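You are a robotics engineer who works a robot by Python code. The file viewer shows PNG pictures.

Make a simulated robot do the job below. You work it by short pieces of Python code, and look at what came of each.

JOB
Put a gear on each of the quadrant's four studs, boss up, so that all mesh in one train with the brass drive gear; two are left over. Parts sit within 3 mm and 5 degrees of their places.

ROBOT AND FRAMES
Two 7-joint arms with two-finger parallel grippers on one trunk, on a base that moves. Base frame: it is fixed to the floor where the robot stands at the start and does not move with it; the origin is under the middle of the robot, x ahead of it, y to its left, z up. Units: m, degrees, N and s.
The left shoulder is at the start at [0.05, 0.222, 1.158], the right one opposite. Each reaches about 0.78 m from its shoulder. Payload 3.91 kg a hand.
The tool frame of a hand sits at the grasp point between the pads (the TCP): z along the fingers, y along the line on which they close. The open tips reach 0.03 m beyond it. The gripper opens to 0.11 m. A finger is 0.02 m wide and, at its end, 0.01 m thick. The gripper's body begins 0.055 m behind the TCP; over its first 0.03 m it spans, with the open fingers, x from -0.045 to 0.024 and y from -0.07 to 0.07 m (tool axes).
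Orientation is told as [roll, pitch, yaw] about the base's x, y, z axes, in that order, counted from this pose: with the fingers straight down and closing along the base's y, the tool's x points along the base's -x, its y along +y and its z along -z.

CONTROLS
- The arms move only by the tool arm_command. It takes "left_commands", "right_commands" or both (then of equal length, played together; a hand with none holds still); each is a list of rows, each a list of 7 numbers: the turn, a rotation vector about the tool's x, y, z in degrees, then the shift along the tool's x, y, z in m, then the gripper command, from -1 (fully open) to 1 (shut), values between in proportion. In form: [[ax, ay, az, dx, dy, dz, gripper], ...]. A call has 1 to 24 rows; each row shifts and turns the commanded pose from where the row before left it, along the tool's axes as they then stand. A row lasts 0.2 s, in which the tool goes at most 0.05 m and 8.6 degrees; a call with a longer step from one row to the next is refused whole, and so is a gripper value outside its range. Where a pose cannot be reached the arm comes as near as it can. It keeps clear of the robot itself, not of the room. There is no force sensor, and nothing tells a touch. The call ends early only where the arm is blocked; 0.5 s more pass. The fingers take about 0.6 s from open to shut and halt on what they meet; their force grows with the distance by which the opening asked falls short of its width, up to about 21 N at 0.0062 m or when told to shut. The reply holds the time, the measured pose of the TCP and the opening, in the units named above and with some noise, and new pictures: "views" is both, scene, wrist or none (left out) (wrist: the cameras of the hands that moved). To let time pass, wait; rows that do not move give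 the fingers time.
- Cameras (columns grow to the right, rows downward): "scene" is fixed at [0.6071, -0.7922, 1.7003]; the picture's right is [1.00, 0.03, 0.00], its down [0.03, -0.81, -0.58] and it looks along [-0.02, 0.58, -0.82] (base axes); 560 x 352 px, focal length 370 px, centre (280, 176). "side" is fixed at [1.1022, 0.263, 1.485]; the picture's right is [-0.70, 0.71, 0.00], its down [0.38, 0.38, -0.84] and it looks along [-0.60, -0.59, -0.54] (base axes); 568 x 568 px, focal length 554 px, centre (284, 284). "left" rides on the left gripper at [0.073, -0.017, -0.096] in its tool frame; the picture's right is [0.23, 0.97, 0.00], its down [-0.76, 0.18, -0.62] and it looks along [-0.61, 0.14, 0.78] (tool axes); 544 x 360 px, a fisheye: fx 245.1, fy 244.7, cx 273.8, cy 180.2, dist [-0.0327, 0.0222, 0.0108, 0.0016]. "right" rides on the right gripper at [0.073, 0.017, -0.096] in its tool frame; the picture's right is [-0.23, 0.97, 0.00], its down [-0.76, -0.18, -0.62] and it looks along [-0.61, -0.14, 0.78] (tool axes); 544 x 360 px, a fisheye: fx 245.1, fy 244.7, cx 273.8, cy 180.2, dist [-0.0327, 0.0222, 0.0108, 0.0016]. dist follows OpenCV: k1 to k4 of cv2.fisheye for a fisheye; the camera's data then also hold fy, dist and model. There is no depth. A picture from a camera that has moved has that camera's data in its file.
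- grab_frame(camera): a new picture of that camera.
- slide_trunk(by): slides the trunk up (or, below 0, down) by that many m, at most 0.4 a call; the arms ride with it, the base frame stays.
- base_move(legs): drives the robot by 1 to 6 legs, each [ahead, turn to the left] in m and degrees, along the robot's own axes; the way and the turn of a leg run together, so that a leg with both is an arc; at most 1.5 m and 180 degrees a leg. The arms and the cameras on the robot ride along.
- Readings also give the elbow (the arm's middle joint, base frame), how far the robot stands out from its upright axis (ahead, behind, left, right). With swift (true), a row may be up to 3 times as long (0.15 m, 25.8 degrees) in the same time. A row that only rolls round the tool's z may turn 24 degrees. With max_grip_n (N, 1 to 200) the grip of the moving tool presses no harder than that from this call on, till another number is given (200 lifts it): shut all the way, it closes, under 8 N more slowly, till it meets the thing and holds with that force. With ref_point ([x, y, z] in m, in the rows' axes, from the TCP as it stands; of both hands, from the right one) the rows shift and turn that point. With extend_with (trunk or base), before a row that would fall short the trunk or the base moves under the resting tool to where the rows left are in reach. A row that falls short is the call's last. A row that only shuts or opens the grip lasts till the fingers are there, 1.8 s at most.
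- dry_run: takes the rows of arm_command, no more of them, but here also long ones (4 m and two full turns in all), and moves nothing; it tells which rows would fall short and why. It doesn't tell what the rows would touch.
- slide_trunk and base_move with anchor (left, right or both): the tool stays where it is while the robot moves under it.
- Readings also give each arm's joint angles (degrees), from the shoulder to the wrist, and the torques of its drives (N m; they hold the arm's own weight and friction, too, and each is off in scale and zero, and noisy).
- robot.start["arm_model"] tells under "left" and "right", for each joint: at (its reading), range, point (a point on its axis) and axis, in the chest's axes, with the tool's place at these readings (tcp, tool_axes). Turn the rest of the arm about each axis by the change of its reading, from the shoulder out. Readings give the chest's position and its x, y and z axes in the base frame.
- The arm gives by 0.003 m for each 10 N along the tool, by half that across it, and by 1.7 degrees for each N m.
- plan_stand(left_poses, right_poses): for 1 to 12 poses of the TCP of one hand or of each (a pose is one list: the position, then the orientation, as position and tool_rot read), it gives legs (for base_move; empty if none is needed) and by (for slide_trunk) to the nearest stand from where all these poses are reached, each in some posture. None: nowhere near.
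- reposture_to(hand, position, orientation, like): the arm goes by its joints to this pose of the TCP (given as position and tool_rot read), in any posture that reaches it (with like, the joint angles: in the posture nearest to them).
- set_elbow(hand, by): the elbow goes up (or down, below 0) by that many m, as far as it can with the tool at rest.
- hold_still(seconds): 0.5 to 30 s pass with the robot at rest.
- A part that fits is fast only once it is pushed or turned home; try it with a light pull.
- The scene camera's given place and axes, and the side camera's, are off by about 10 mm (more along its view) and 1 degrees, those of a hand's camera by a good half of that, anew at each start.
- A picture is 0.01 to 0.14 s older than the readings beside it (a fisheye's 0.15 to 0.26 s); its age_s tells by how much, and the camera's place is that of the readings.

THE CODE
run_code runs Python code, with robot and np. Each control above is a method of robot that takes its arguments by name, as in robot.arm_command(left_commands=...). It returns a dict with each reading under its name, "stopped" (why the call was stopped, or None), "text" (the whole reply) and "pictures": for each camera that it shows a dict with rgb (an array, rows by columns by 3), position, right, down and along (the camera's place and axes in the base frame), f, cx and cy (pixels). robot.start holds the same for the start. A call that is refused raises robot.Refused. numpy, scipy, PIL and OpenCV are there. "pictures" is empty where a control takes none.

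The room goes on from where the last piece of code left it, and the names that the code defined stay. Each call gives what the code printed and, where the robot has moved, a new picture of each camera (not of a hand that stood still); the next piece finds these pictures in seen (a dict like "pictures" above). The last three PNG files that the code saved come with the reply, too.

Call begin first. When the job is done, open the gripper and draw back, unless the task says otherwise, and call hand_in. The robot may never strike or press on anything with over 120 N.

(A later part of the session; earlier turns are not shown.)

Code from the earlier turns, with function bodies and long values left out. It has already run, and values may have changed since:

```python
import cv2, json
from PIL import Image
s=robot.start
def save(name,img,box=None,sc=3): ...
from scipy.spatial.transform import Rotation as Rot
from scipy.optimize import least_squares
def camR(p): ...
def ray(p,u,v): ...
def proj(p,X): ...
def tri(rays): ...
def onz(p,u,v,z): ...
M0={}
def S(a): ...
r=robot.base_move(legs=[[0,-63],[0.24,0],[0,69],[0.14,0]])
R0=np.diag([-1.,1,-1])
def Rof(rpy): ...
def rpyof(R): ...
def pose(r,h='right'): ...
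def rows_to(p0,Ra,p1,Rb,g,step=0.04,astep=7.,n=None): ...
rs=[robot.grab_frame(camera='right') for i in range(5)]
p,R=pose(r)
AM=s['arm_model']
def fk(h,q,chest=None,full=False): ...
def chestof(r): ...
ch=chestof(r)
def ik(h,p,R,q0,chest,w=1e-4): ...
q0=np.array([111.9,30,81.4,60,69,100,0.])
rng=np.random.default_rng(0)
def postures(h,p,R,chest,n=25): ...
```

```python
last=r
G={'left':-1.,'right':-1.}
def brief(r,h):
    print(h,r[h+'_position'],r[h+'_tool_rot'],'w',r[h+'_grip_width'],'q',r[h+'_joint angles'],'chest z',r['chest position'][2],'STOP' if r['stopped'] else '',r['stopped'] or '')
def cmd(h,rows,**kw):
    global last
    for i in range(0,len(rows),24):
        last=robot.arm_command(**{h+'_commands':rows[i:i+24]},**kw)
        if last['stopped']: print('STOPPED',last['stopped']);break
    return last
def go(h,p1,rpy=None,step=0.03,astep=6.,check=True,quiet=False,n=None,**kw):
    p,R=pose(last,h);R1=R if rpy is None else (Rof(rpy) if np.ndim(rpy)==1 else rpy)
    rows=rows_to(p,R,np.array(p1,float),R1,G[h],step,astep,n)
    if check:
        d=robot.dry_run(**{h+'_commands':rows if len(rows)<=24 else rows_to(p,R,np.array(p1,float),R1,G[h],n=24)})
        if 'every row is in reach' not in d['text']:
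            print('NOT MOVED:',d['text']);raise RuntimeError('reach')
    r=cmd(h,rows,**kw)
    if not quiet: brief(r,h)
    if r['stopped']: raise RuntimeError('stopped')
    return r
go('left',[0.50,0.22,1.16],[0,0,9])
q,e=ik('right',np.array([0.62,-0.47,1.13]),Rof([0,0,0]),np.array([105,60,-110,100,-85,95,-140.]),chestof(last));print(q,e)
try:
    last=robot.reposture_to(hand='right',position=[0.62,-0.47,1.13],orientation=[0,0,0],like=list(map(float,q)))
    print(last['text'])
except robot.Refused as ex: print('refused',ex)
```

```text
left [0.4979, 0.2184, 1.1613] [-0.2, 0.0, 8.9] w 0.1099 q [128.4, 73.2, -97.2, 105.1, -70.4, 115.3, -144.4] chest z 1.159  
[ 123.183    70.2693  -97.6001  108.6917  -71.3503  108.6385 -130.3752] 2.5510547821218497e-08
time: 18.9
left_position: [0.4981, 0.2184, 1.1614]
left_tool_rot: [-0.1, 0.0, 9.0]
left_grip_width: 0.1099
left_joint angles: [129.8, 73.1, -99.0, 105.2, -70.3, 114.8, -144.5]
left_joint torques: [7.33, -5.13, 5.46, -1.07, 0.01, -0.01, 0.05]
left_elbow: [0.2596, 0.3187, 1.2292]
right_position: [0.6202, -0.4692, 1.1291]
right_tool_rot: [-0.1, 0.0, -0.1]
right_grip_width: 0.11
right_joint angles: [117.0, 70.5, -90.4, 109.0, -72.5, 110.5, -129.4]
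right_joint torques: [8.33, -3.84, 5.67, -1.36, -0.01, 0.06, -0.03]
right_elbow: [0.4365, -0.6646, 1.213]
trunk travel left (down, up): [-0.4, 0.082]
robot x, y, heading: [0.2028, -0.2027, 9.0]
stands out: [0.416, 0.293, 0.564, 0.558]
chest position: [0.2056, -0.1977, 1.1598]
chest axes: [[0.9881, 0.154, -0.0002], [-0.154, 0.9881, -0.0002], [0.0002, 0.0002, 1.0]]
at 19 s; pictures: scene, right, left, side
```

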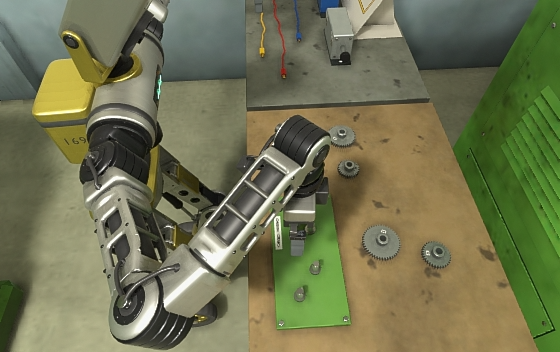

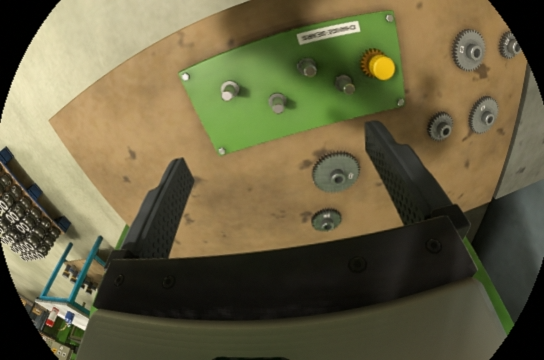

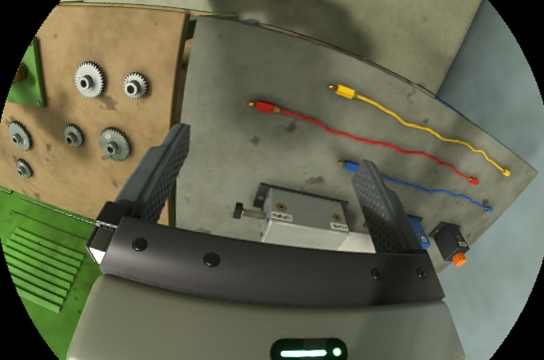

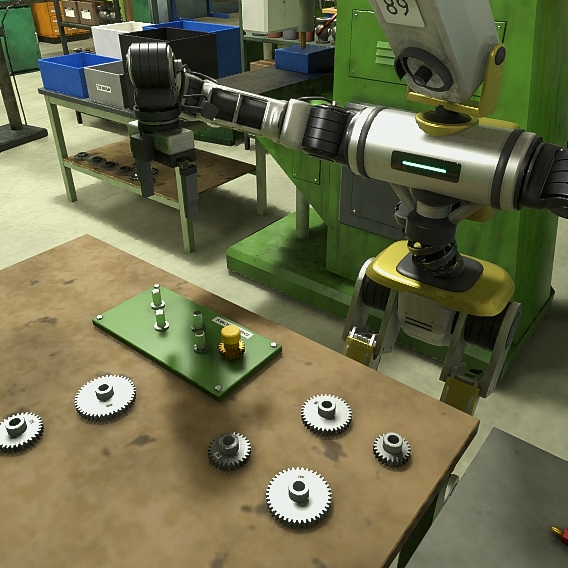

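```python
V=[]
def snap(h='right',tag='',wait=0.5):
    global last
    last=robot.hold_still(seconds=wait)
    pic=robot.grab_frame(camera=h)['pictures'][h]
    p,R=pose(last,h)
    v=dict(pic=pic,p=p,R=R,h=h,tag=tag,r=last);V.append(v);return v
views=[([0.63,-0.44,1.03],[0,0,0]),([0.64,-0.38,0.98],[0,0,10]),([0.65,-0.48,0.98],[0,0,0]),([0.65,-0.44,0.99],[0,0,-35]),([0.66,-0.40,0.99],[0,0,-75]),([0.66,-0.48,0.99],[0,0,-75]),([0.66,-0.44,1.0],[0,0,-115])]
for p_,o_ in views:
    go('right',p_,o_);v=snap()
    print('   cam in tool',v['R'].T@(v['pic']['position']-v['p']),v['R'].T@v['pic']['along'])
def sheet(name,vs,cols=2,sc=1.5,box=(0,0,544,270)):
    ims=[cv2.resize(v['pic']['rgb'][box[1]:box[3],box[0]:box[2]],None,fx=sc,fy=sc,interpolation=cv2.INTER_CUBIC) for v in vs]
    while len(ims)%cols: ims.append(ims[0]*0)
    Image.fromarray(np.vstack([np.hstack(ims[i:i+cols]) for i in range(0,len(ims),cols)])).save(name)
sheet('a.png',V)
```

```text
right [0.6291, -0.4383, 1.0315] [0.0, 0.0, -0.1] w 0.11 q [107.1, 69.7, -97.8, 115.1, -81.1, 95.0, -125.7] chest z 1.1599  
   cam in tool [ 0.0716  0.0163 -0.095 ] [-0.6051 -0.1424  0.7833]
right [0.6412, -0.3811, 0.9808] [-0.2, 0.2, 9.9] w 0.11 q [103.0, 58.9, -102.8, 113.5, -84.5, 86.1, -127.4] chest z 1.1571  
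   cam in tool [ 0.0727  0.0178 -0.0948] [-0.6062 -0.142   0.7826]
right [0.6494, -0.4802, 0.978] [0.2, 0.3, 0.3] w 0.11 q [102.3, 73.6, -102.1, 110.1, -86.6, 88.5, -135.4] chest z 1.1571  
   cam in tool [ 0.0723  0.0171 -0.0967] [-0.6085 -0.1422  0.7808]
right [0.6503, -0.4429, 0.9902] [0.4, -0.2, -35.3] w 0.11 q [103.1, 68.1, -101.2, 111.4, -85.2, 88.9, -92.9] chest z 1.1579  
   cam in tool [ 0.0737  0.0178 -0.097 ] [-0.6062 -0.1429  0.7824]
right [0.6591, -0.3968, 0.9906] [0.0, -0.3, -75.1] w 0.11 q [103.6, 59.6, -102.4, 109.2, -83.9, 87.4, -47.4] chest z 1.1574  
   cam in tool [ 0.0736  0.0173 -0.0954] [-0.6067 -0.1414  0.7823]
right [0.6616, -0.4789, 0.99] [0.2, 0.3, -74.9] w 0.11 q [103.1, 71.8, -101.6, 107.1, -85.6, 89.4, -61.3] chest z 1.1574  
   cam in tool [ 0.0713  0.0163 -0.0953] [-0.6064 -0.1413  0.7824]
right [0.6582, -0.4403, 0.9998] [0.2, -0.1, -114.9] w 0.11 q [103.9, 66.7, -101.1, 109.3, -84.5, 89.7, -14.0] chest z 1.1608  
   cam in tool [ 0.071   0.0171 -0.0971] [-0.6038 -0.1414  0.7844]
at 32 s; pictures: scene, right, side, a.png
```

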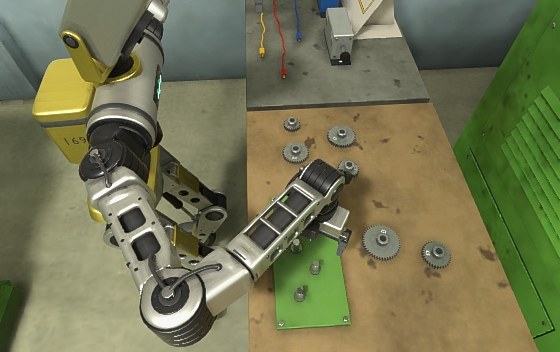

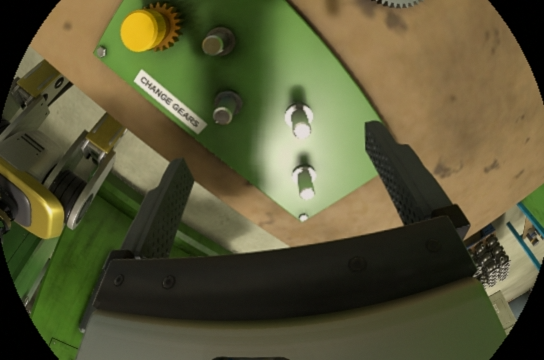

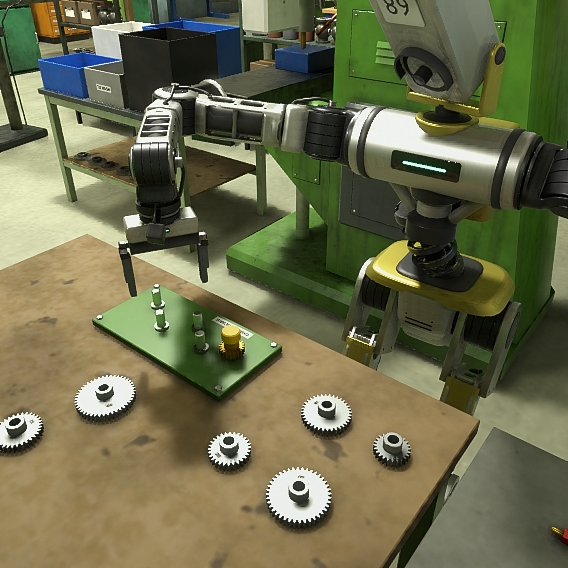

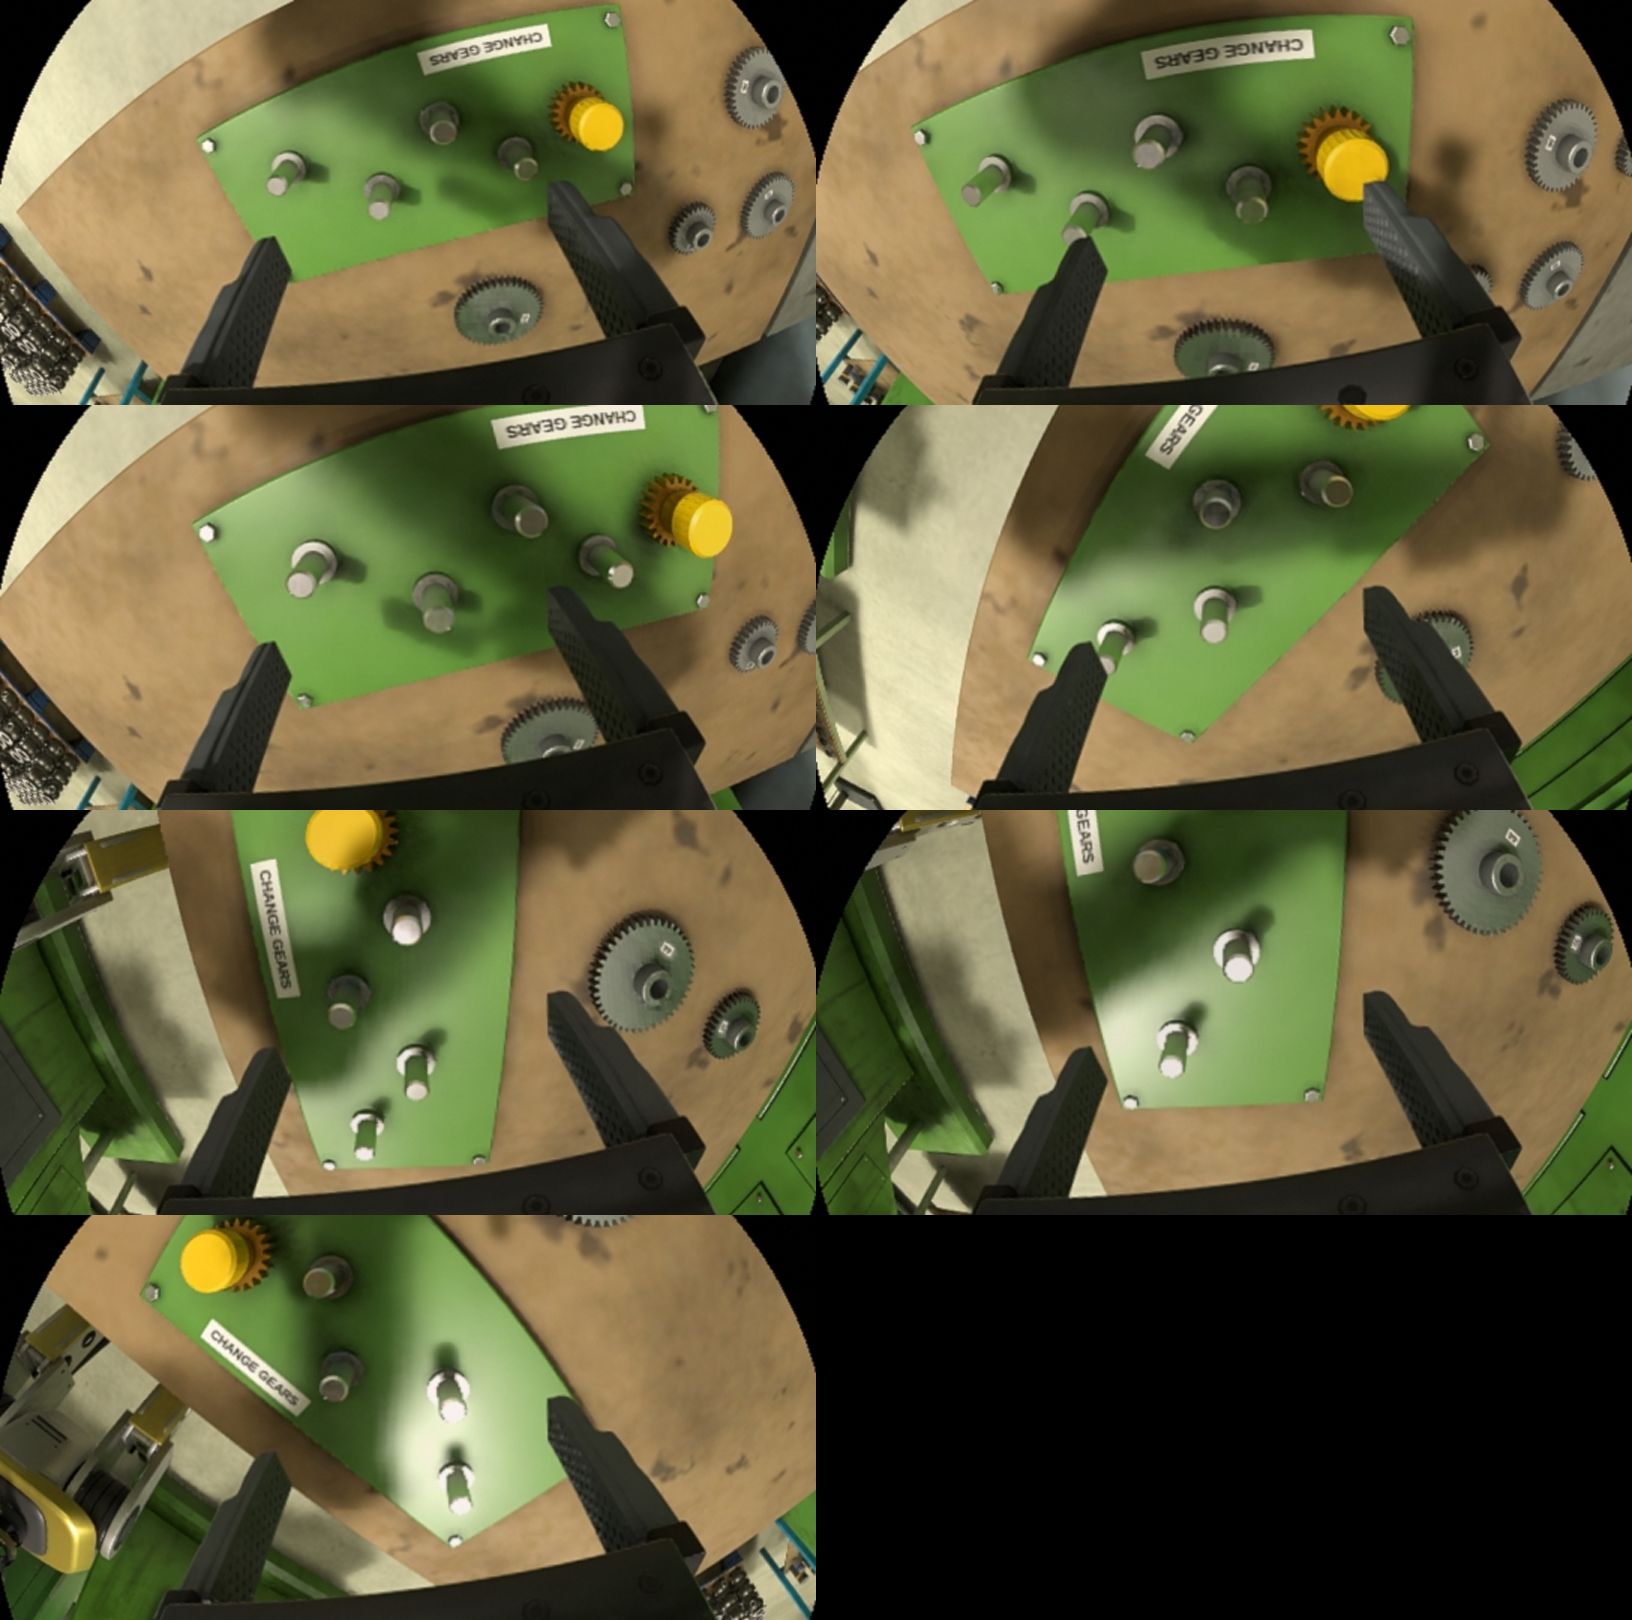

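```python
T=[]
for i in range(14):
    r=robot.arm_command(right_commands=[[0,0,0,0,0,0,-1]],views='wrist') if i>=7 else robot.hold_still(seconds=0.5)
    pic=r['pictures']['right'] if i>=7 else robot.grab_frame(camera='right')['pictures']['right']
    T.append((r,pic))
    a=cv2.cvtColor(T[0][1]['rgb'],cv2.COLOR_RGB2GRAY).astype(np.float32)[10:140,90:360];b=cv2.cvtColor(pic['rgb'],cv2.COLOR_RGB2GRAY).astype(np.float32)[10:140,90:360]
    W=np.eye(2,3,dtype=np.float32);_,W=cv2.findTransformECC(a,b,W,cv2.MOTION_TRANSLATION)
    print(r['time'],r['right_position'],r['right_tool_rot'],r['chest position'],r['robot x, y, heading'],pic['position'],pic['along'],W[:,2].round(2))
last=r
```

```text
32.4 [0.6582, -0.4405, 1.0001] [0.2, -0.1, -114.8] [0.2051, -0.1982, 1.1608] [0.2028, -0.2027, 9.0] [ 0.7033 -0.3829  1.0972] [-0.3796 -0.4913 -0.7839] [0. 0.]
32.9 [0.6582, -0.4405, 1.0001] [0.2, -0.1, -114.8] [0.2051, -0.1982, 1.1608] [0.2028, -0.2027, 9.0] [ 0.7033 -0.3829  1.0971] [-0.3796 -0.4913 -0.7839] [-0.02 -0.02]
33.4 [0.6582, -0.4405, 1.0001] [0.2, -0.1, -114.8] [0.2051, -0.1982, 1.1608] [0.2028, -0.2027, 9.0] [ 0.7033 -0.3829  1.0971] [-0.3797 -0.4913 -0.7838] [ 0.03 -0.02]
33.9 [0.6582, -0.4404, 1.0001] [0.2, -0.1, -114.8] [0.2051, -0.1982, 1.1608] [0.2028, -0.2027, 9.0] [ 0.7033 -0.3829  1.0971] [-0.3796 -0.4913 -0.7838] [ 0.01 -0.02]
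34.4 [0.6582, -0.4404, 1.0001] [0.2, -0.1, -114.8] [0.2051, -0.1982, 1.1608] [0.2028, -0.2027, 9.0] [ 0.7033 -0.3829  1.0971] [-0.3796 -0.4913 -0.7838] [ 0.02 -0.  ]
34.9 [0.6582, -0.4404, 1.0001] [0.2, -0.1, -114.8] [0.2051, -0.1982, 1.1608] [0.2028, -0.2027, 9.0] [ 0.7033 -0.3829  1.0971] [-0.3796 -0.4913 -0.7838] [ 0.01 -0.01]
35.4 [0.6582, -0.4404, 1.0001] [0.2, -0.1, -114.8] [0.2051, -0.1982, 1.1608] [0.2028, -0.2027, 9.0] [ 0.7033 -0.3829  1.0971] [-0.3796 -0.4913 -0.7838] [ 0.01 -0.  ]
35.7 [0.6582, -0.4405, 1.0001] [0.2, -0.1, -114.8] [0.2051, -0.1982, 1.1608] [0.2028, -0.2027, 9.0] [ 0.7033 -0.3829  1.0971] [-0.3796 -0.4913 -0.7838] [-0.   -0.02]
36.0 [0.6582, -0.4405, 1.0001] [0.2, -0.1, -114.8] [0.2051, -0.1982, 1.1608] [0.2028, -0.2027, 9.0] [ 0.7033 -0.3829  1.0971] [-0.3796 -0.4913 -0.7838] [ 0.02 -0.02]
36.3 [0.6582, -0.4405, 1.0001] [0.2, -0.1, -114.8] [0.2051, -0.1982, 1.1608] [0.2028, -0.2027, 9.0] [ 0.7033 -0.3829  1.0971] [-0.3796 -0.4913 -0.7838] [0.01 0.  ]
36.6 [0.6582, -0.4405, 1.0001] [0.2, -0.1, -114.8] [0.2051, -0.1982, 1.1608] [0.2028, -0.2027, 9.0] [ 0.7033 -0.3829  1.0971] [-0.3796 -0.4913 -0.7838] [ 0.02 -0.01]
36.9 [0.6582, -0.4405, 1.0001] [0.2, -0.1, -114.8] [0.2051, -0.1982, 1.1608] [0.2028, -0.2027, 9.0] [ 0.7033 -0.3829  1.0971] [-0.3796 -0.4913 -0.7838] [-0.   -0.02]
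37.2 [0.6582, -0.4404, 1.0001] [0.2, -0.1, -114.8] [0.2051, -0.1982, 1.1608] [0.2028, -0.2027, 9.0] [ 0.7033 -0.3829  1.0971] [-0.3796 -0.4913 -0.7838] [0.01 0.01]
37.5 [0.6582, -0.4405, 1.0001] [0.2, -0.1, -114.8] [0.2051, -0.1982, 1.1608] [0.2028, -0.2027, 9.0] [ 0.7033 -0.3829  1.0971] [-0.3796 -0.4913 -0.7838] [ 0.   -0.01]
at 38 s; pictures: scene, side
```

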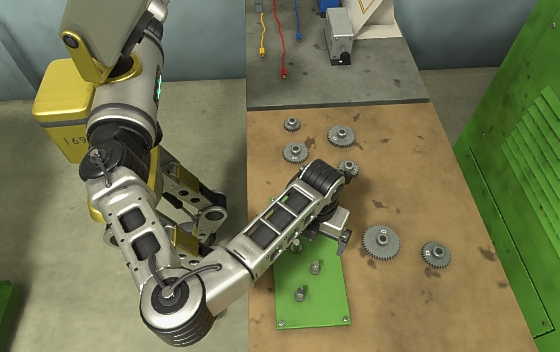

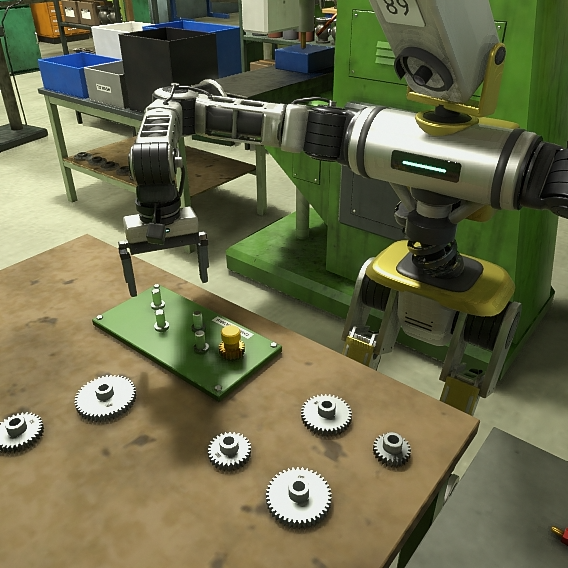

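```python
# coarse picks from the sheet (sheet px, scale 1.5; tile 816 x 405)
picks=[
dict(sc1=(612,19),sc2=(626,188),sc3=(208,146),knob=(602,127),s1=(526,168),s2=(443,131),s3=(379,208),s4=(279,184)),
dict(sc1=(1400,35),sc3=(921,137),sc4=(997,289),s1=(1251,208),s2=(1150,153),s4=(973,193)),
dict(sc2=(703,601),sc3=(207,533),sc4=(304,701),knob=(709,528),s1=(620,574),s2=(531,522),s3=(438,617),s4=(301,583)),
dict(sc2=(1476,442),sc3=(1039,660),sc4=(1188,737),s1=(1337,491),s2=(1216,513),s3=(1214,629)),
dict(sc3=(329,1165),sc4=(480,1161),s1=(406,930),s2=(342,1016),s3=(416,1089),s4=(364,1152)),
dict(sc3=(1131,1102),sc4=(1312,1096),s2=(1151,866),s3=(1238,967),s4=(1171,1066)),
dict(sc1=(152,1293),sc3=(455,1541),knob=(208,1263),s1=(319,1283),s2=(334,1388),s3=(453,1410),s4=(460,1503))]
OBS=[]
for i,d in enumerate(picks):
    for k,(X,Y) in d.items():
        OBS.append((i,k,np.array([(X-816*(i%2)+.5)/1.5-.5,(Y-405*(i//2)+.5)/1.5-.5])))
CT=np.array([0.073,0.017,-0.096]);CR=np.mean([v['R'].T@camR(v['pic']) for v in V],0);CR=Rot.from_matrix(CR).as_matrix()
CT=np.mean([v['R'].T@(v['pic']['position']-v['p']) for v in V],0);print(CT,CR)
def camof(v,he,mode):
    p=dict(v['pic'])
    if mode=='pic': Rc=Rot.from_matrix(camR(p)).as_matrix();t=np.array(p['position'])
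    else: Rc=v['R']@CR;t=v['p']+v['R']@CT
    t=t+Rc@he[:3];Rc=Rc@Rot.from_rotvec(he[3:6]).as_matrix()
    p['position']=t;p['right'],p['down'],p['along']=Rc.T;return p
def BA(OBS,mode):
    names=sorted({o[1] for o in OBS})
    def f(x):
        he=x[:6];X=x[6:].reshape(-1,3);cams={i:camof(V[i],he,mode) for i in {o[0] for o in OBS}}
        return np.r_[np.concatenate([proj(cams[i],X[names.index(k)])-uv for i,k,uv in OBS]),he[:3]/0.006*0.5,he[3:]/0.01*0.5]
    z=least_squares(f,np.r_[np.zeros(6),np.concatenate([M0[k] for k in names])],x_scale=0.001)
    print(mode,'rms',np.sqrt(np.mean(z.fun[:-6]**2)),'he',z.x[:3],np.degrees(z.x[3:6]))
    X=dict(zip(names,z.x[6:].reshape(-1,3)));return z.x[:6],X,z
for mode in('tcp','pic'):
    he,M1,z=BA(OBS,mode)
    for k in M1: print(k,M1[k])
    print([round(np.linalg.norm((M1[a]-M1[b])[:2]),4) for a,b in [('knob','s1'),('s1','s2'),('s2','s3'),('s3','s4')]])
```

```text
[ 0.0723  0.0171 -0.0959] [[-0.2283 -0.7619 -0.6061]
 [ 0.9736 -0.1788 -0.1419]
 [-0.0002 -0.6225  0.7826]]
tcp rms 0.6124534377479086 he [ 0.0007 -0.0037 -0.0021] [-0.5649  0.3032 -0.9742]
knob [ 0.6276 -0.3195  0.9228]
s1 [ 0.6567 -0.3681  0.9087]
s2 [ 0.6234 -0.4174  0.909 ]
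s3 [ 0.6675 -0.4692  0.9084]
s4 [ 0.6322 -0.5316  0.9102]
sc1 [ 0.5631 -0.2848  0.8795]
sc2 [ 0.6988 -0.2733  0.8805]
sc3 [ 0.5942 -0.5906  0.8813]
sc4 [ 0.732  -0.5775  0.881 ]
[np.float64(0.0566), np.float64(0.0595), np.float64(0.068), np.float64(0.0717)]
pic rms 0.582653600991783 he [-0.0004 -0.0067 -0.0006] [-0.579   0.6948 -1.4175]
knob [ 0.6257 -0.3189  0.9188]
s1 [ 0.6557 -0.3667  0.9031]
s2 [ 0.6223 -0.4172  0.9036]
s3 [ 0.6676 -0.4693  0.9031]
s4 [ 0.6326 -0.533   0.9047]
sc1 [ 0.5605 -0.2847  0.8747]
sc2 [ 0.6961 -0.2712  0.8769]
sc3 [ 0.5946 -0.5934  0.8751]
sc4 [ 0.7342 -0.5784  0.8751]
[np.float64(0.0565), np.float64(0.0605), np.float64(0.069), np.float64(0.0727)]
at 38 s; pictures: none, as the robot has not moved
```

```python
save('a.png',V[1]['pic']['rgb'],(190,50,410,170),6)
save('b.png',V[2]['pic']['rgb'],(180,40,500,170),4.5)
save('c.png',V[5]['pic']['rgb'],(190,0,544,210),4)
```

```text
at 38 s; pictures: a.png, b.png, c.png
```

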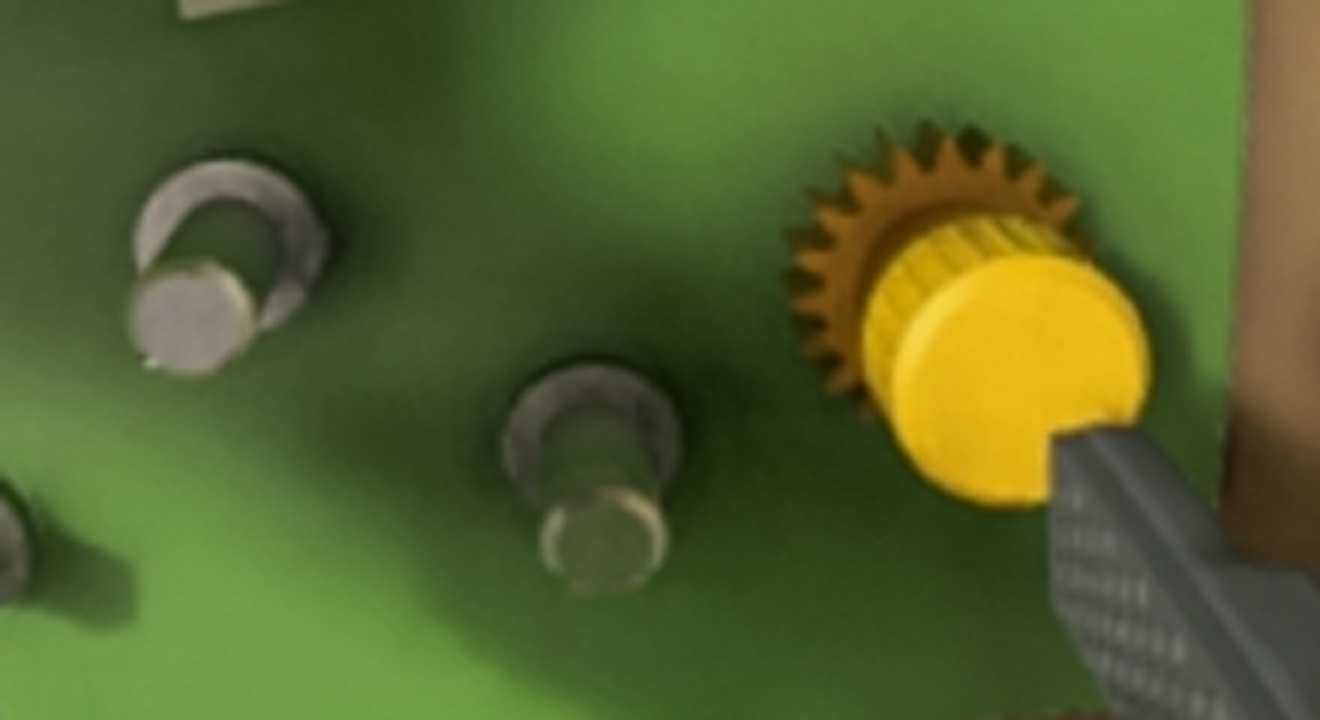

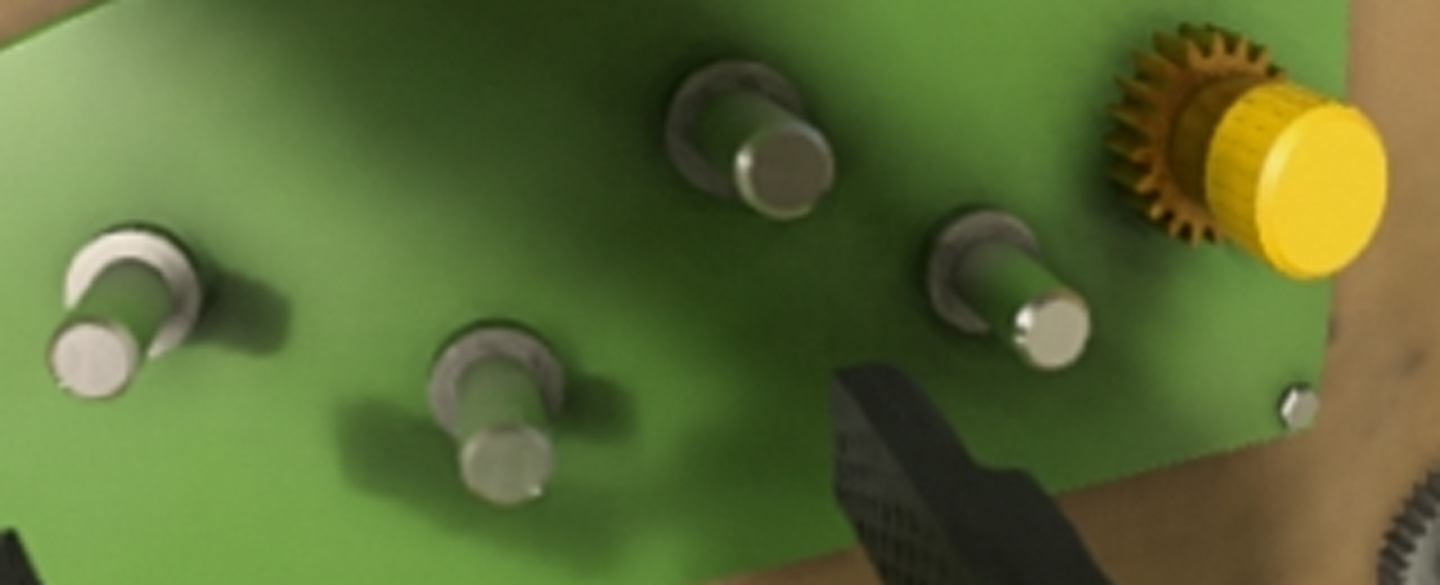

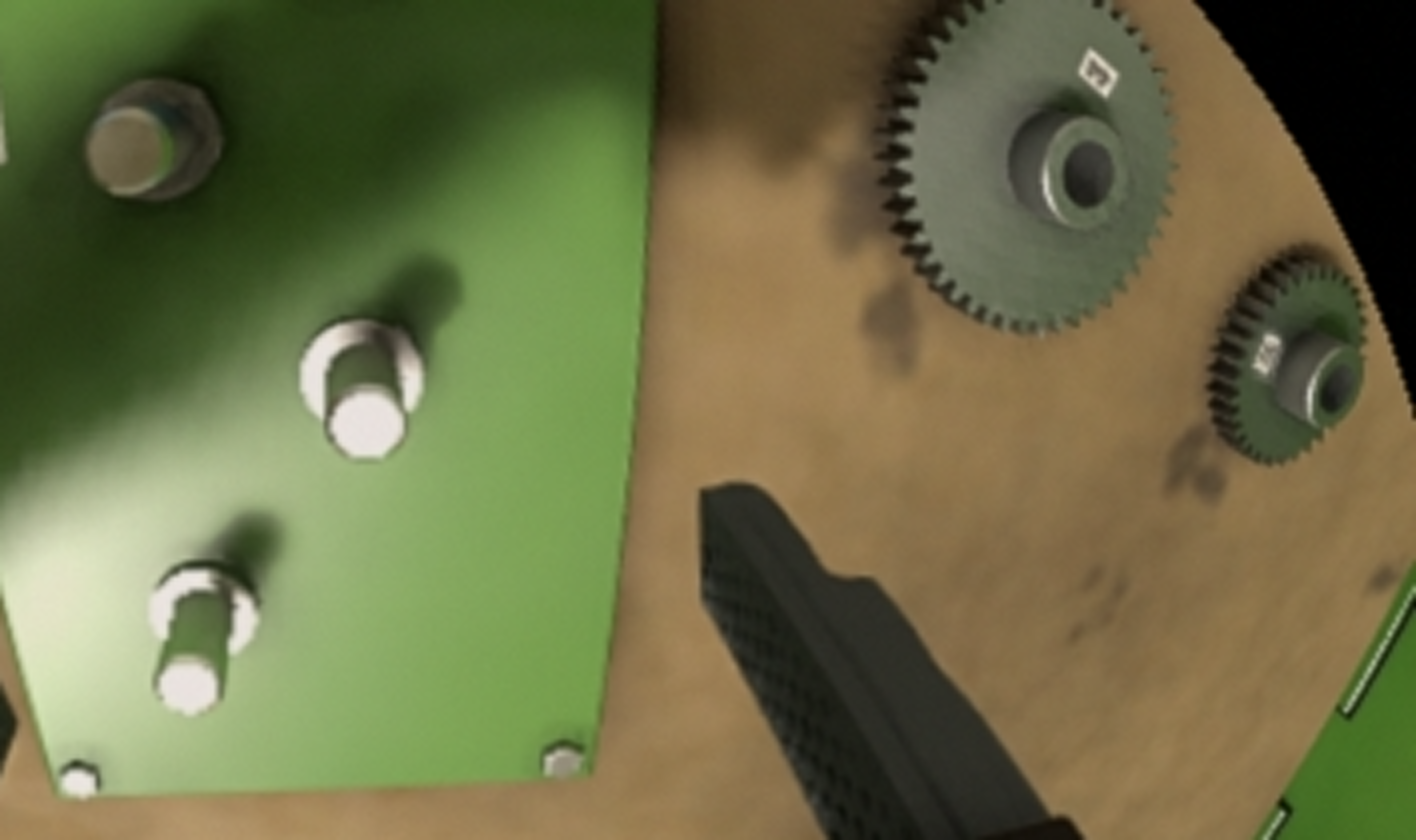

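```python
views=[([0.66,-0.42,1.0],[0,20,-90]),([0.66,-0.42,1.0],[20,0,-60]),([0.66,-0.44,1.0],[-20,0,-30]),([0.65,-0.42,1.0],[0,22,0]),([0.62,-0.43,1.0],[0,-20,0]),([0.64,-0.40,1.0],[0,0,30]),([0.65,-0.42,1.05],[0,0,0]),
([0.81,-0.39,0.97],[0,0,-15]),([0.76,-0.18,0.97],[0,0,0]),([0.64,-0.12,0.97],[0,0,10]),([0.62,-0.03,0.97],[0,0,20])]
for p_,o_ in views:
    try:
        go('right',p_,o_);v=snap()
    except RuntimeError as e: print(e)
print(len(V))
sheet('a.png',V[7:14]);sheet('b.png',V[14:])
```

```text
right [0.6605, -0.4217, 1.0009] [-0.2, 20.0, -90.6] w 0.11 q [98.1, 72.9, -96.0, 107.1, -72.4, 77.3, -48.0] chest z 1.1608  
right [0.6611, -0.4192, 0.9986] [19.9, 0.2, -59.7] w 0.11 q [100.4, 75.7, -98.3, 121.8, -95.4, 72.0, -64.1] chest z 1.1622  
right [0.6594, -0.4387, 1.0023] [-19.7, -0.2, -29.9] w 0.11 q [104.4, 53.7, -105.0, 100.8, -84.4, 104.8, -95.6] chest z 1.1598  
right [0.6492, -0.4197, 1.001] [-0.3, 22.2, 0.0] w 0.11 q [98.2, 55.3, -98.2, 92.7, -69.4, 103.8, -132.4] chest z 1.1598  
right [0.6187, -0.4307, 0.9985] [0.3, -20.3, 0.3] w 0.11 q [100.9, 78.7, -97.6, 134.0, -104.5, 81.6, -115.1] chest z 1.1597  
right [0.6403, -0.4005, 0.9992] [-0.3, 0.1, 30.0] w 0.11 q [104.1, 62.4, -100.3, 113.7, -83.3, 89.7, -150.5] chest z 1.1557  
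right [0.65, -0.4207, 1.0508] [0.0, -0.1, -0.1] w 0.11 q [109.1, 63.4, -96.7, 109.2, -78.6, 97.0, -124.9] chest z 1.1557  
right [0.811, -0.3882, 0.9696] [0.0, 0.3, -14.9] w 0.11 q [95.2, 36.5, -99.7, 61.4, -82.9, 86.4, -131.8] chest z 1.1569  
right [0.7583, -0.1809, 0.9705] [-0.1, 0.1, -0.3] w 0.11 q [95.9, 12.8, -99.5, 61.7, -81.0, 85.7, -122.8] chest z 1.1519  
right [0.6408, -0.1214, 0.97] [-0.3, -0.3, 10.2] w 0.11 q [97.6, 11.1, -98.2, 86.1, -82.3, 84.0, -107.3] chest z 1.1519  
right [0.6173, -0.0271, 0.9709] [0.3, 0.2, 19.7] w 0.11 q [95.9, -6.6, -96.3, 69.3, -81.7, 85.4, -115.6] chest z 1.1519  
18
at 62 s; pictures: scene, right, side, a.png, b.png
```

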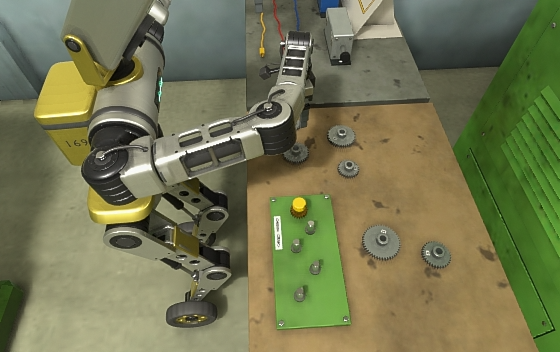

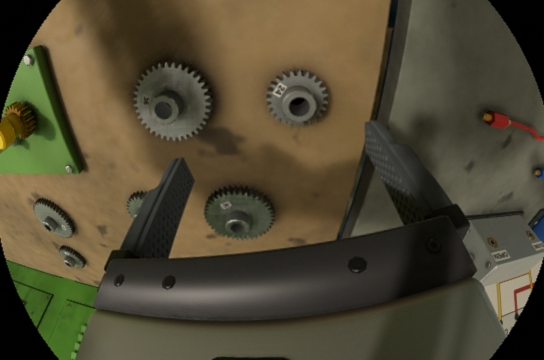

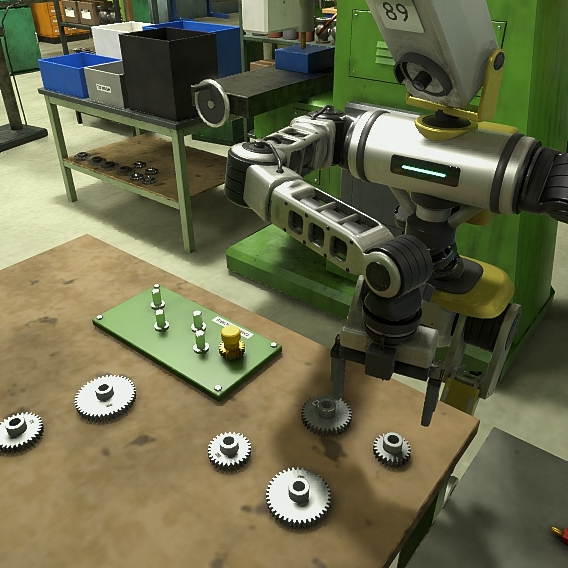

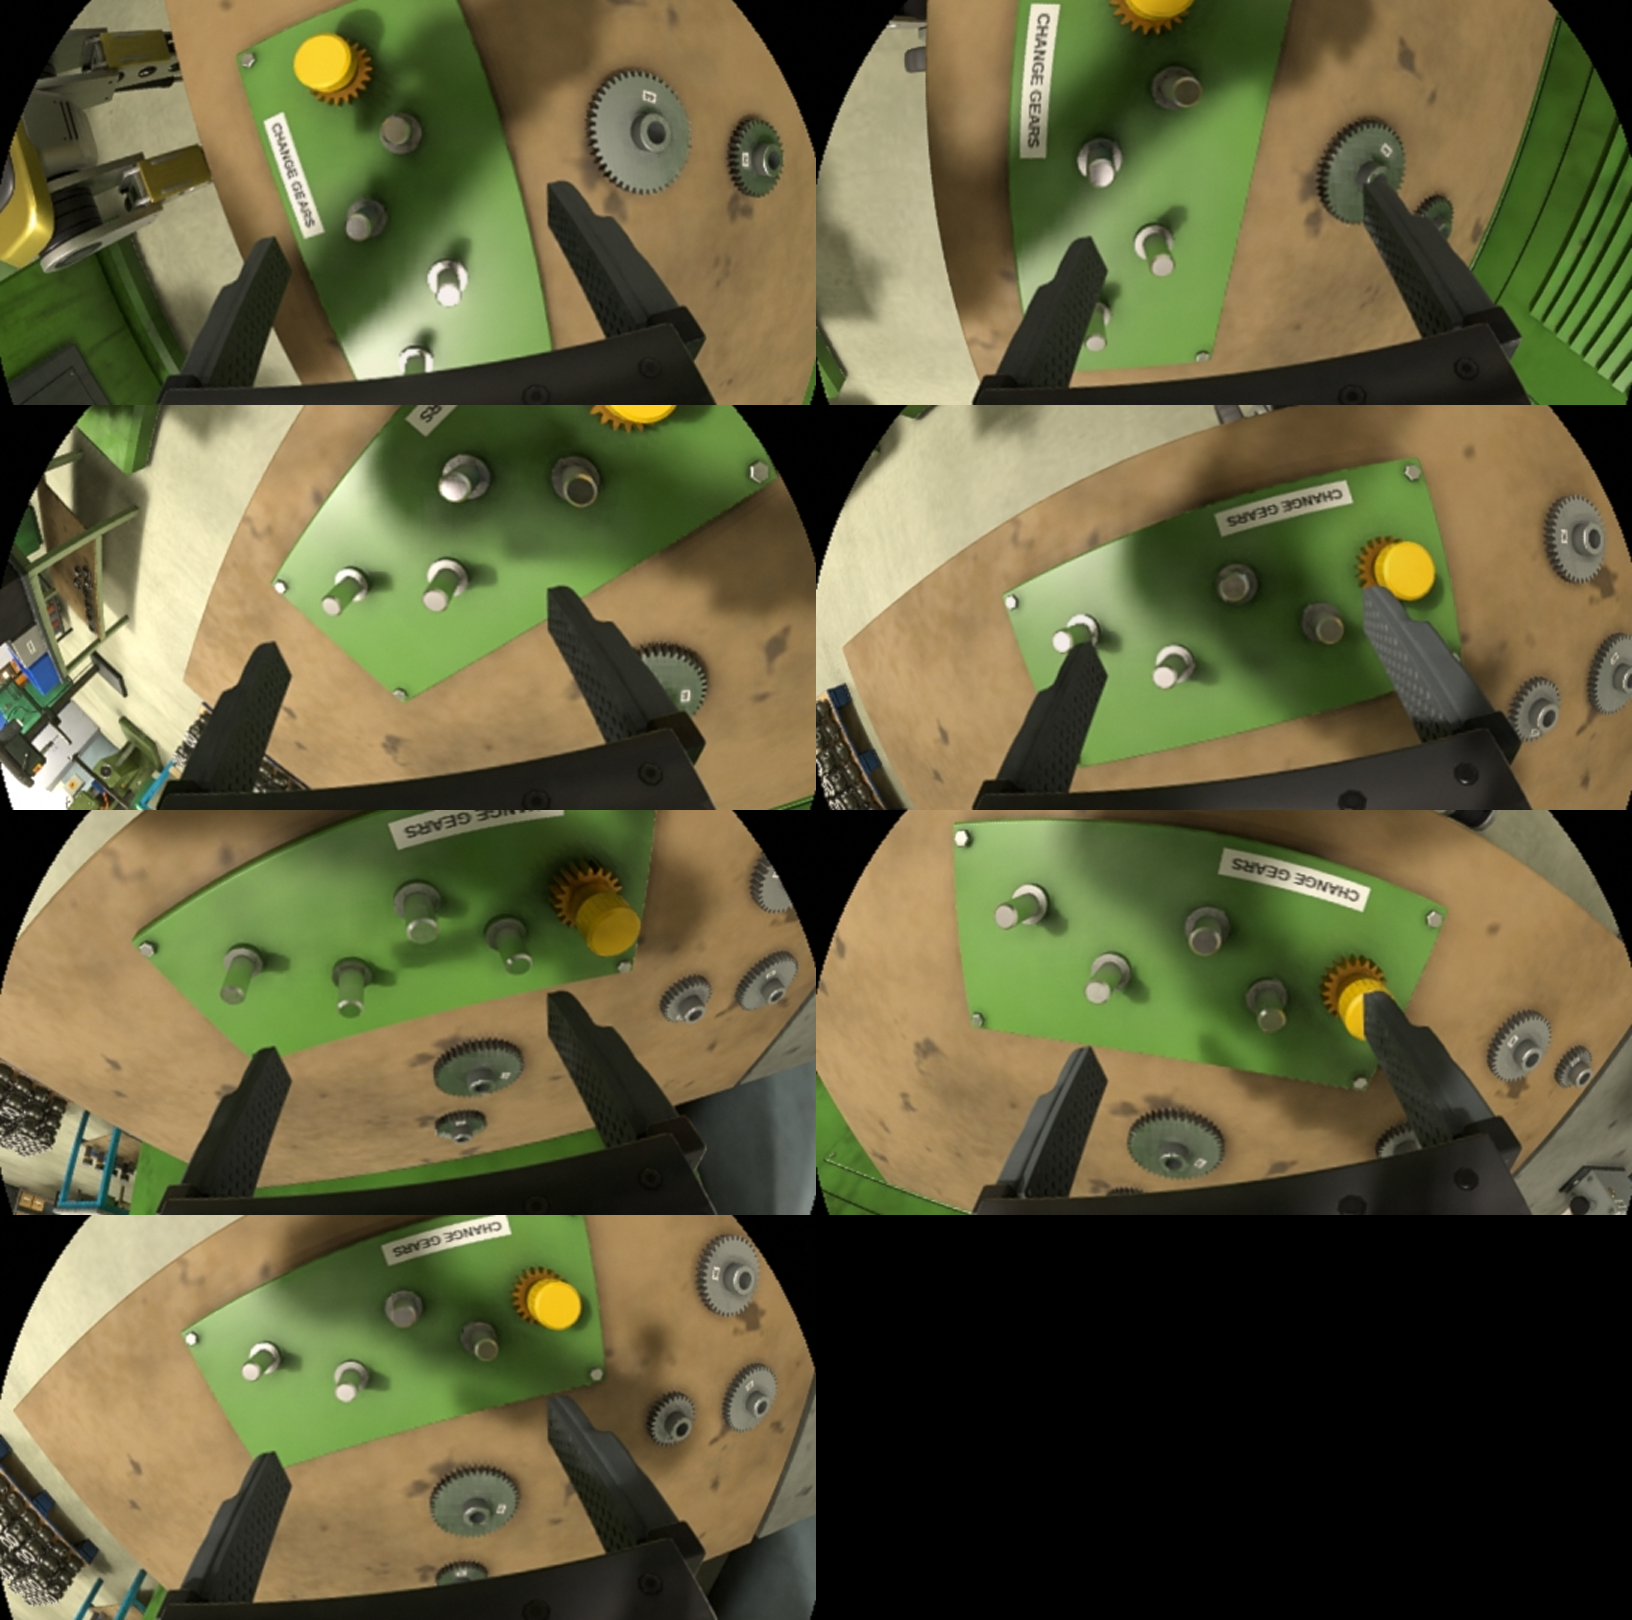

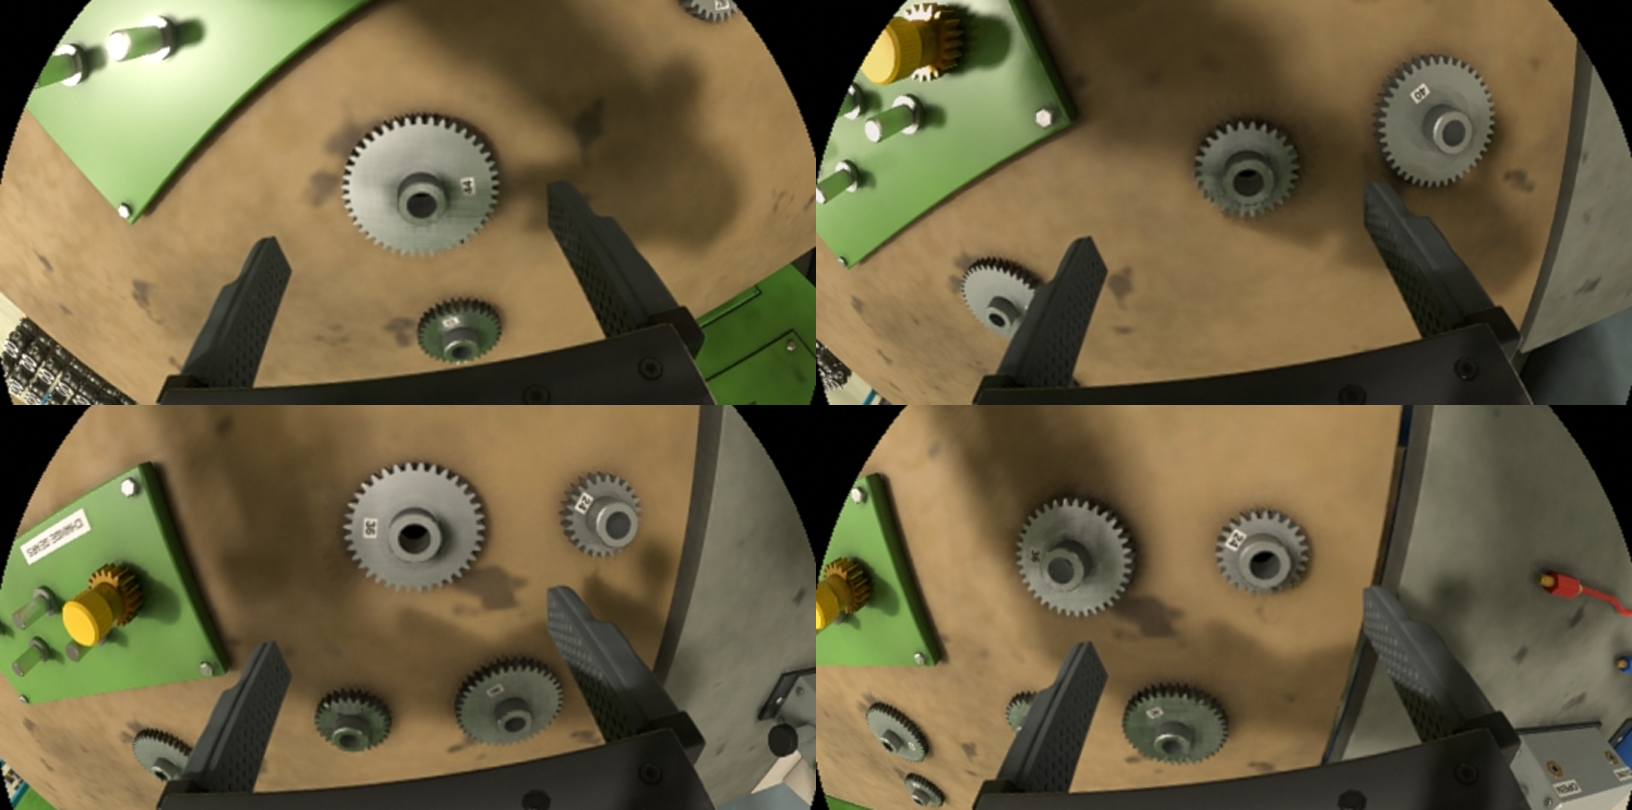

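```python
from scipy.ndimage import map_coordinates, gaussian_filter
picks2=[
dict(sc1=(248,61),knob=(322,62),s1=(396,130),s2=(358,223),s3=(449,292)),
dict(sc4=(1203,357),s1=(1187,92),s2=(1102,173),s3=(1162,264),s4=(1096,342)),
dict(sc2=(759,471),sc3=(280,587),sc4=(400,694),s1=(581,490),s2=(455,487),s3=(436,598),s4=(331,604)),
dict(sc1=(1412,472),sc3=(1011,602),knob=(1408,572),s1=(1330,630),s2=(1233,587),s3=(1165,676),s4=(1062,640)),
dict(sc2=(624,967),sc3=(147,948),s1=(518,963),s2=(422,928),s3=(351,1008),s4=(232,993)),
dict(sc1=(1433,919),sc2=(1360,1083),sc3=(962,837),sc4=(977,1020),s1=(1271,1019),s2=(1206,941),s3=(1098,991),s4=(1006,916)),
dict(sc2=(597,1374),sc3=(191,1338),knob=(556,1306),s1=(486,1349),s2=(404,1316),s3=(346,1390),s4=(252,1370))]
for i,d in enumerate(picks2):
    for k,(X,Y) in d.items():
        OBS.append((i+7,k,np.array([(X-816*(i%2)+.5)/1.5-.5,(Y-405*(i//2)+.5)/1.5-.5])))
picks3=[dict(E=(422,205),F=(459,352),sc4=(124,211)),dict(D=(1249,183),C=(1454,134),E=(997,318),sc2=(1044,117)),dict(B=(414,538),A=(619,525),C=(514,721),D=(348,742),sc1=(129,488),sc2=(207,667)),dict(B=(1062,572),A=(1265,566),C=(1170,746),sc1=(858,495),sc2=(922,659))]
for i,d in enumerate(picks3):
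    for k,(X,Y) in d.items():
        OBS.append((i+14,k,np.array([(X-816*(i%2)+.5)/1.5-.5,(Y-405*(i//2)+.5)/1.5-.5])))
for i,d in [(0,dict(B=(770,92),C=(777,214),D=(702,238),E=(503,327))),(4,dict(E=(659,990-810),F=(742,1041-810))),(5,dict(E=(1508-816,876-810),F=(1601-816,957-810))),(7,dict(E=(655,132),F=(772,159))),(13,dict(B=(742,1279-1215),C=(761,1405-1215),D=(680,1428-1215),E=(477,1516-1215)))]:
    for k,(X,Y) in d.items(): OBS.append((i,k,np.array([(X+.5)/1.5-.5,(Y+.5)/1.5-.5])))
res={}
for mode in('tcp','pic'):
    he,M1,z=BA(OBS,mode);res[mode]=(he,M1)
    for k in M1: print(k,M1[k])
    print([round(np.linalg.norm((M1[a]-M1[b])[:2]),4) for a,b in [('knob','s1'),('s1','s2'),('s2','s3'),('s3','s4')]])
def ortho(p,c,z,half,res=0.0002,ang=0):
    hx,hy=(half,half) if np.isscalar(half) else half
    a=np.arange(-hx,hx,res);b=np.arange(-hy,hy,res);X,Y=np.meshgrid(a,-b)
    ca,sa=np.cos(ang),np.sin(ang)
    W=np.stack([c[0]+ca*X-sa*Y,c[1]+sa*X+ca*Y,np.full_like(X,z)],-1);uv=proj(p,W).astype(np.float32)
    return cv2.remap(p['rgb'],uv[...,0],uv[...,1],cv2.INTER_CUBIC)
he,M1=res['pic']
Image.fromarray(np.hstack([ortho(camof(V[i],he,'pic'),(0.646,-0.432),0.872,(0.1,0.18),0.0004) for i in (1,10,13)])).save('a.png')
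```

```text
tcp rms 0.7498695514484579 he [-0.001  -0.0044 -0.0008] [-0.4034  0.6489 -0.4441]
A [ 0.6067 -0.0071  0.8862]
B [ 0.6189 -0.1182  0.8845]
C [ 0.753  -0.0503  0.8864]
D [ 0.7656 -0.1709  0.8869]
E [ 0.8297 -0.3906  0.8875]
F [ 0.9497 -0.4187  0.8918]
knob [ 0.6285 -0.3202  0.9222]
s1 [ 0.6573 -0.3679  0.9071]
s2 [ 0.6235 -0.4174  0.9066]
s3 [ 0.6675 -0.4692  0.9069]
s4 [ 0.6317 -0.5322  0.9075]
sc1 [ 0.5638 -0.2838  0.8766]
sc2 [ 0.7014 -0.2705  0.8771]
sc3 [ 0.5934 -0.5914  0.8768]
sc4 [ 0.7318 -0.5782  0.8774]
[np.float64(0.0557), np.float64(0.0599), np.float64(0.0681), np.float64(0.0724)]
pic rms 0.7899819993988887 he [-0.0009 -0.0042 -0.0018] [-0.4333  0.6102 -0.445 ]
A [ 0.6057 -0.007   0.8879]
B [ 0.6188 -0.1184  0.8848]
C [ 0.7533 -0.0502  0.8869]
D [ 0.7657 -0.1713  0.8881]
E [ 0.8295 -0.3907  0.8882]
F [ 0.9524 -0.4193  0.8904]
knob [ 0.6287 -0.3202  0.9232]
s1 [ 0.6575 -0.3673  0.9065]
s2 [ 0.6234 -0.4172  0.9062]
s3 [ 0.6677 -0.4694  0.9069]
s4 [ 0.6316 -0.5327  0.9075]
sc1 [ 0.5636 -0.284   0.8778]
sc2 [ 0.7008 -0.2704  0.8787]
sc3 [ 0.5931 -0.5921  0.8767]
sc4 [ 0.7313 -0.578   0.8789]
[np.float64(0.0552), np.float64(0.0605), np.float64(0.0685), np.float64(0.0729)]
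at 62 s; pictures: a.png
```

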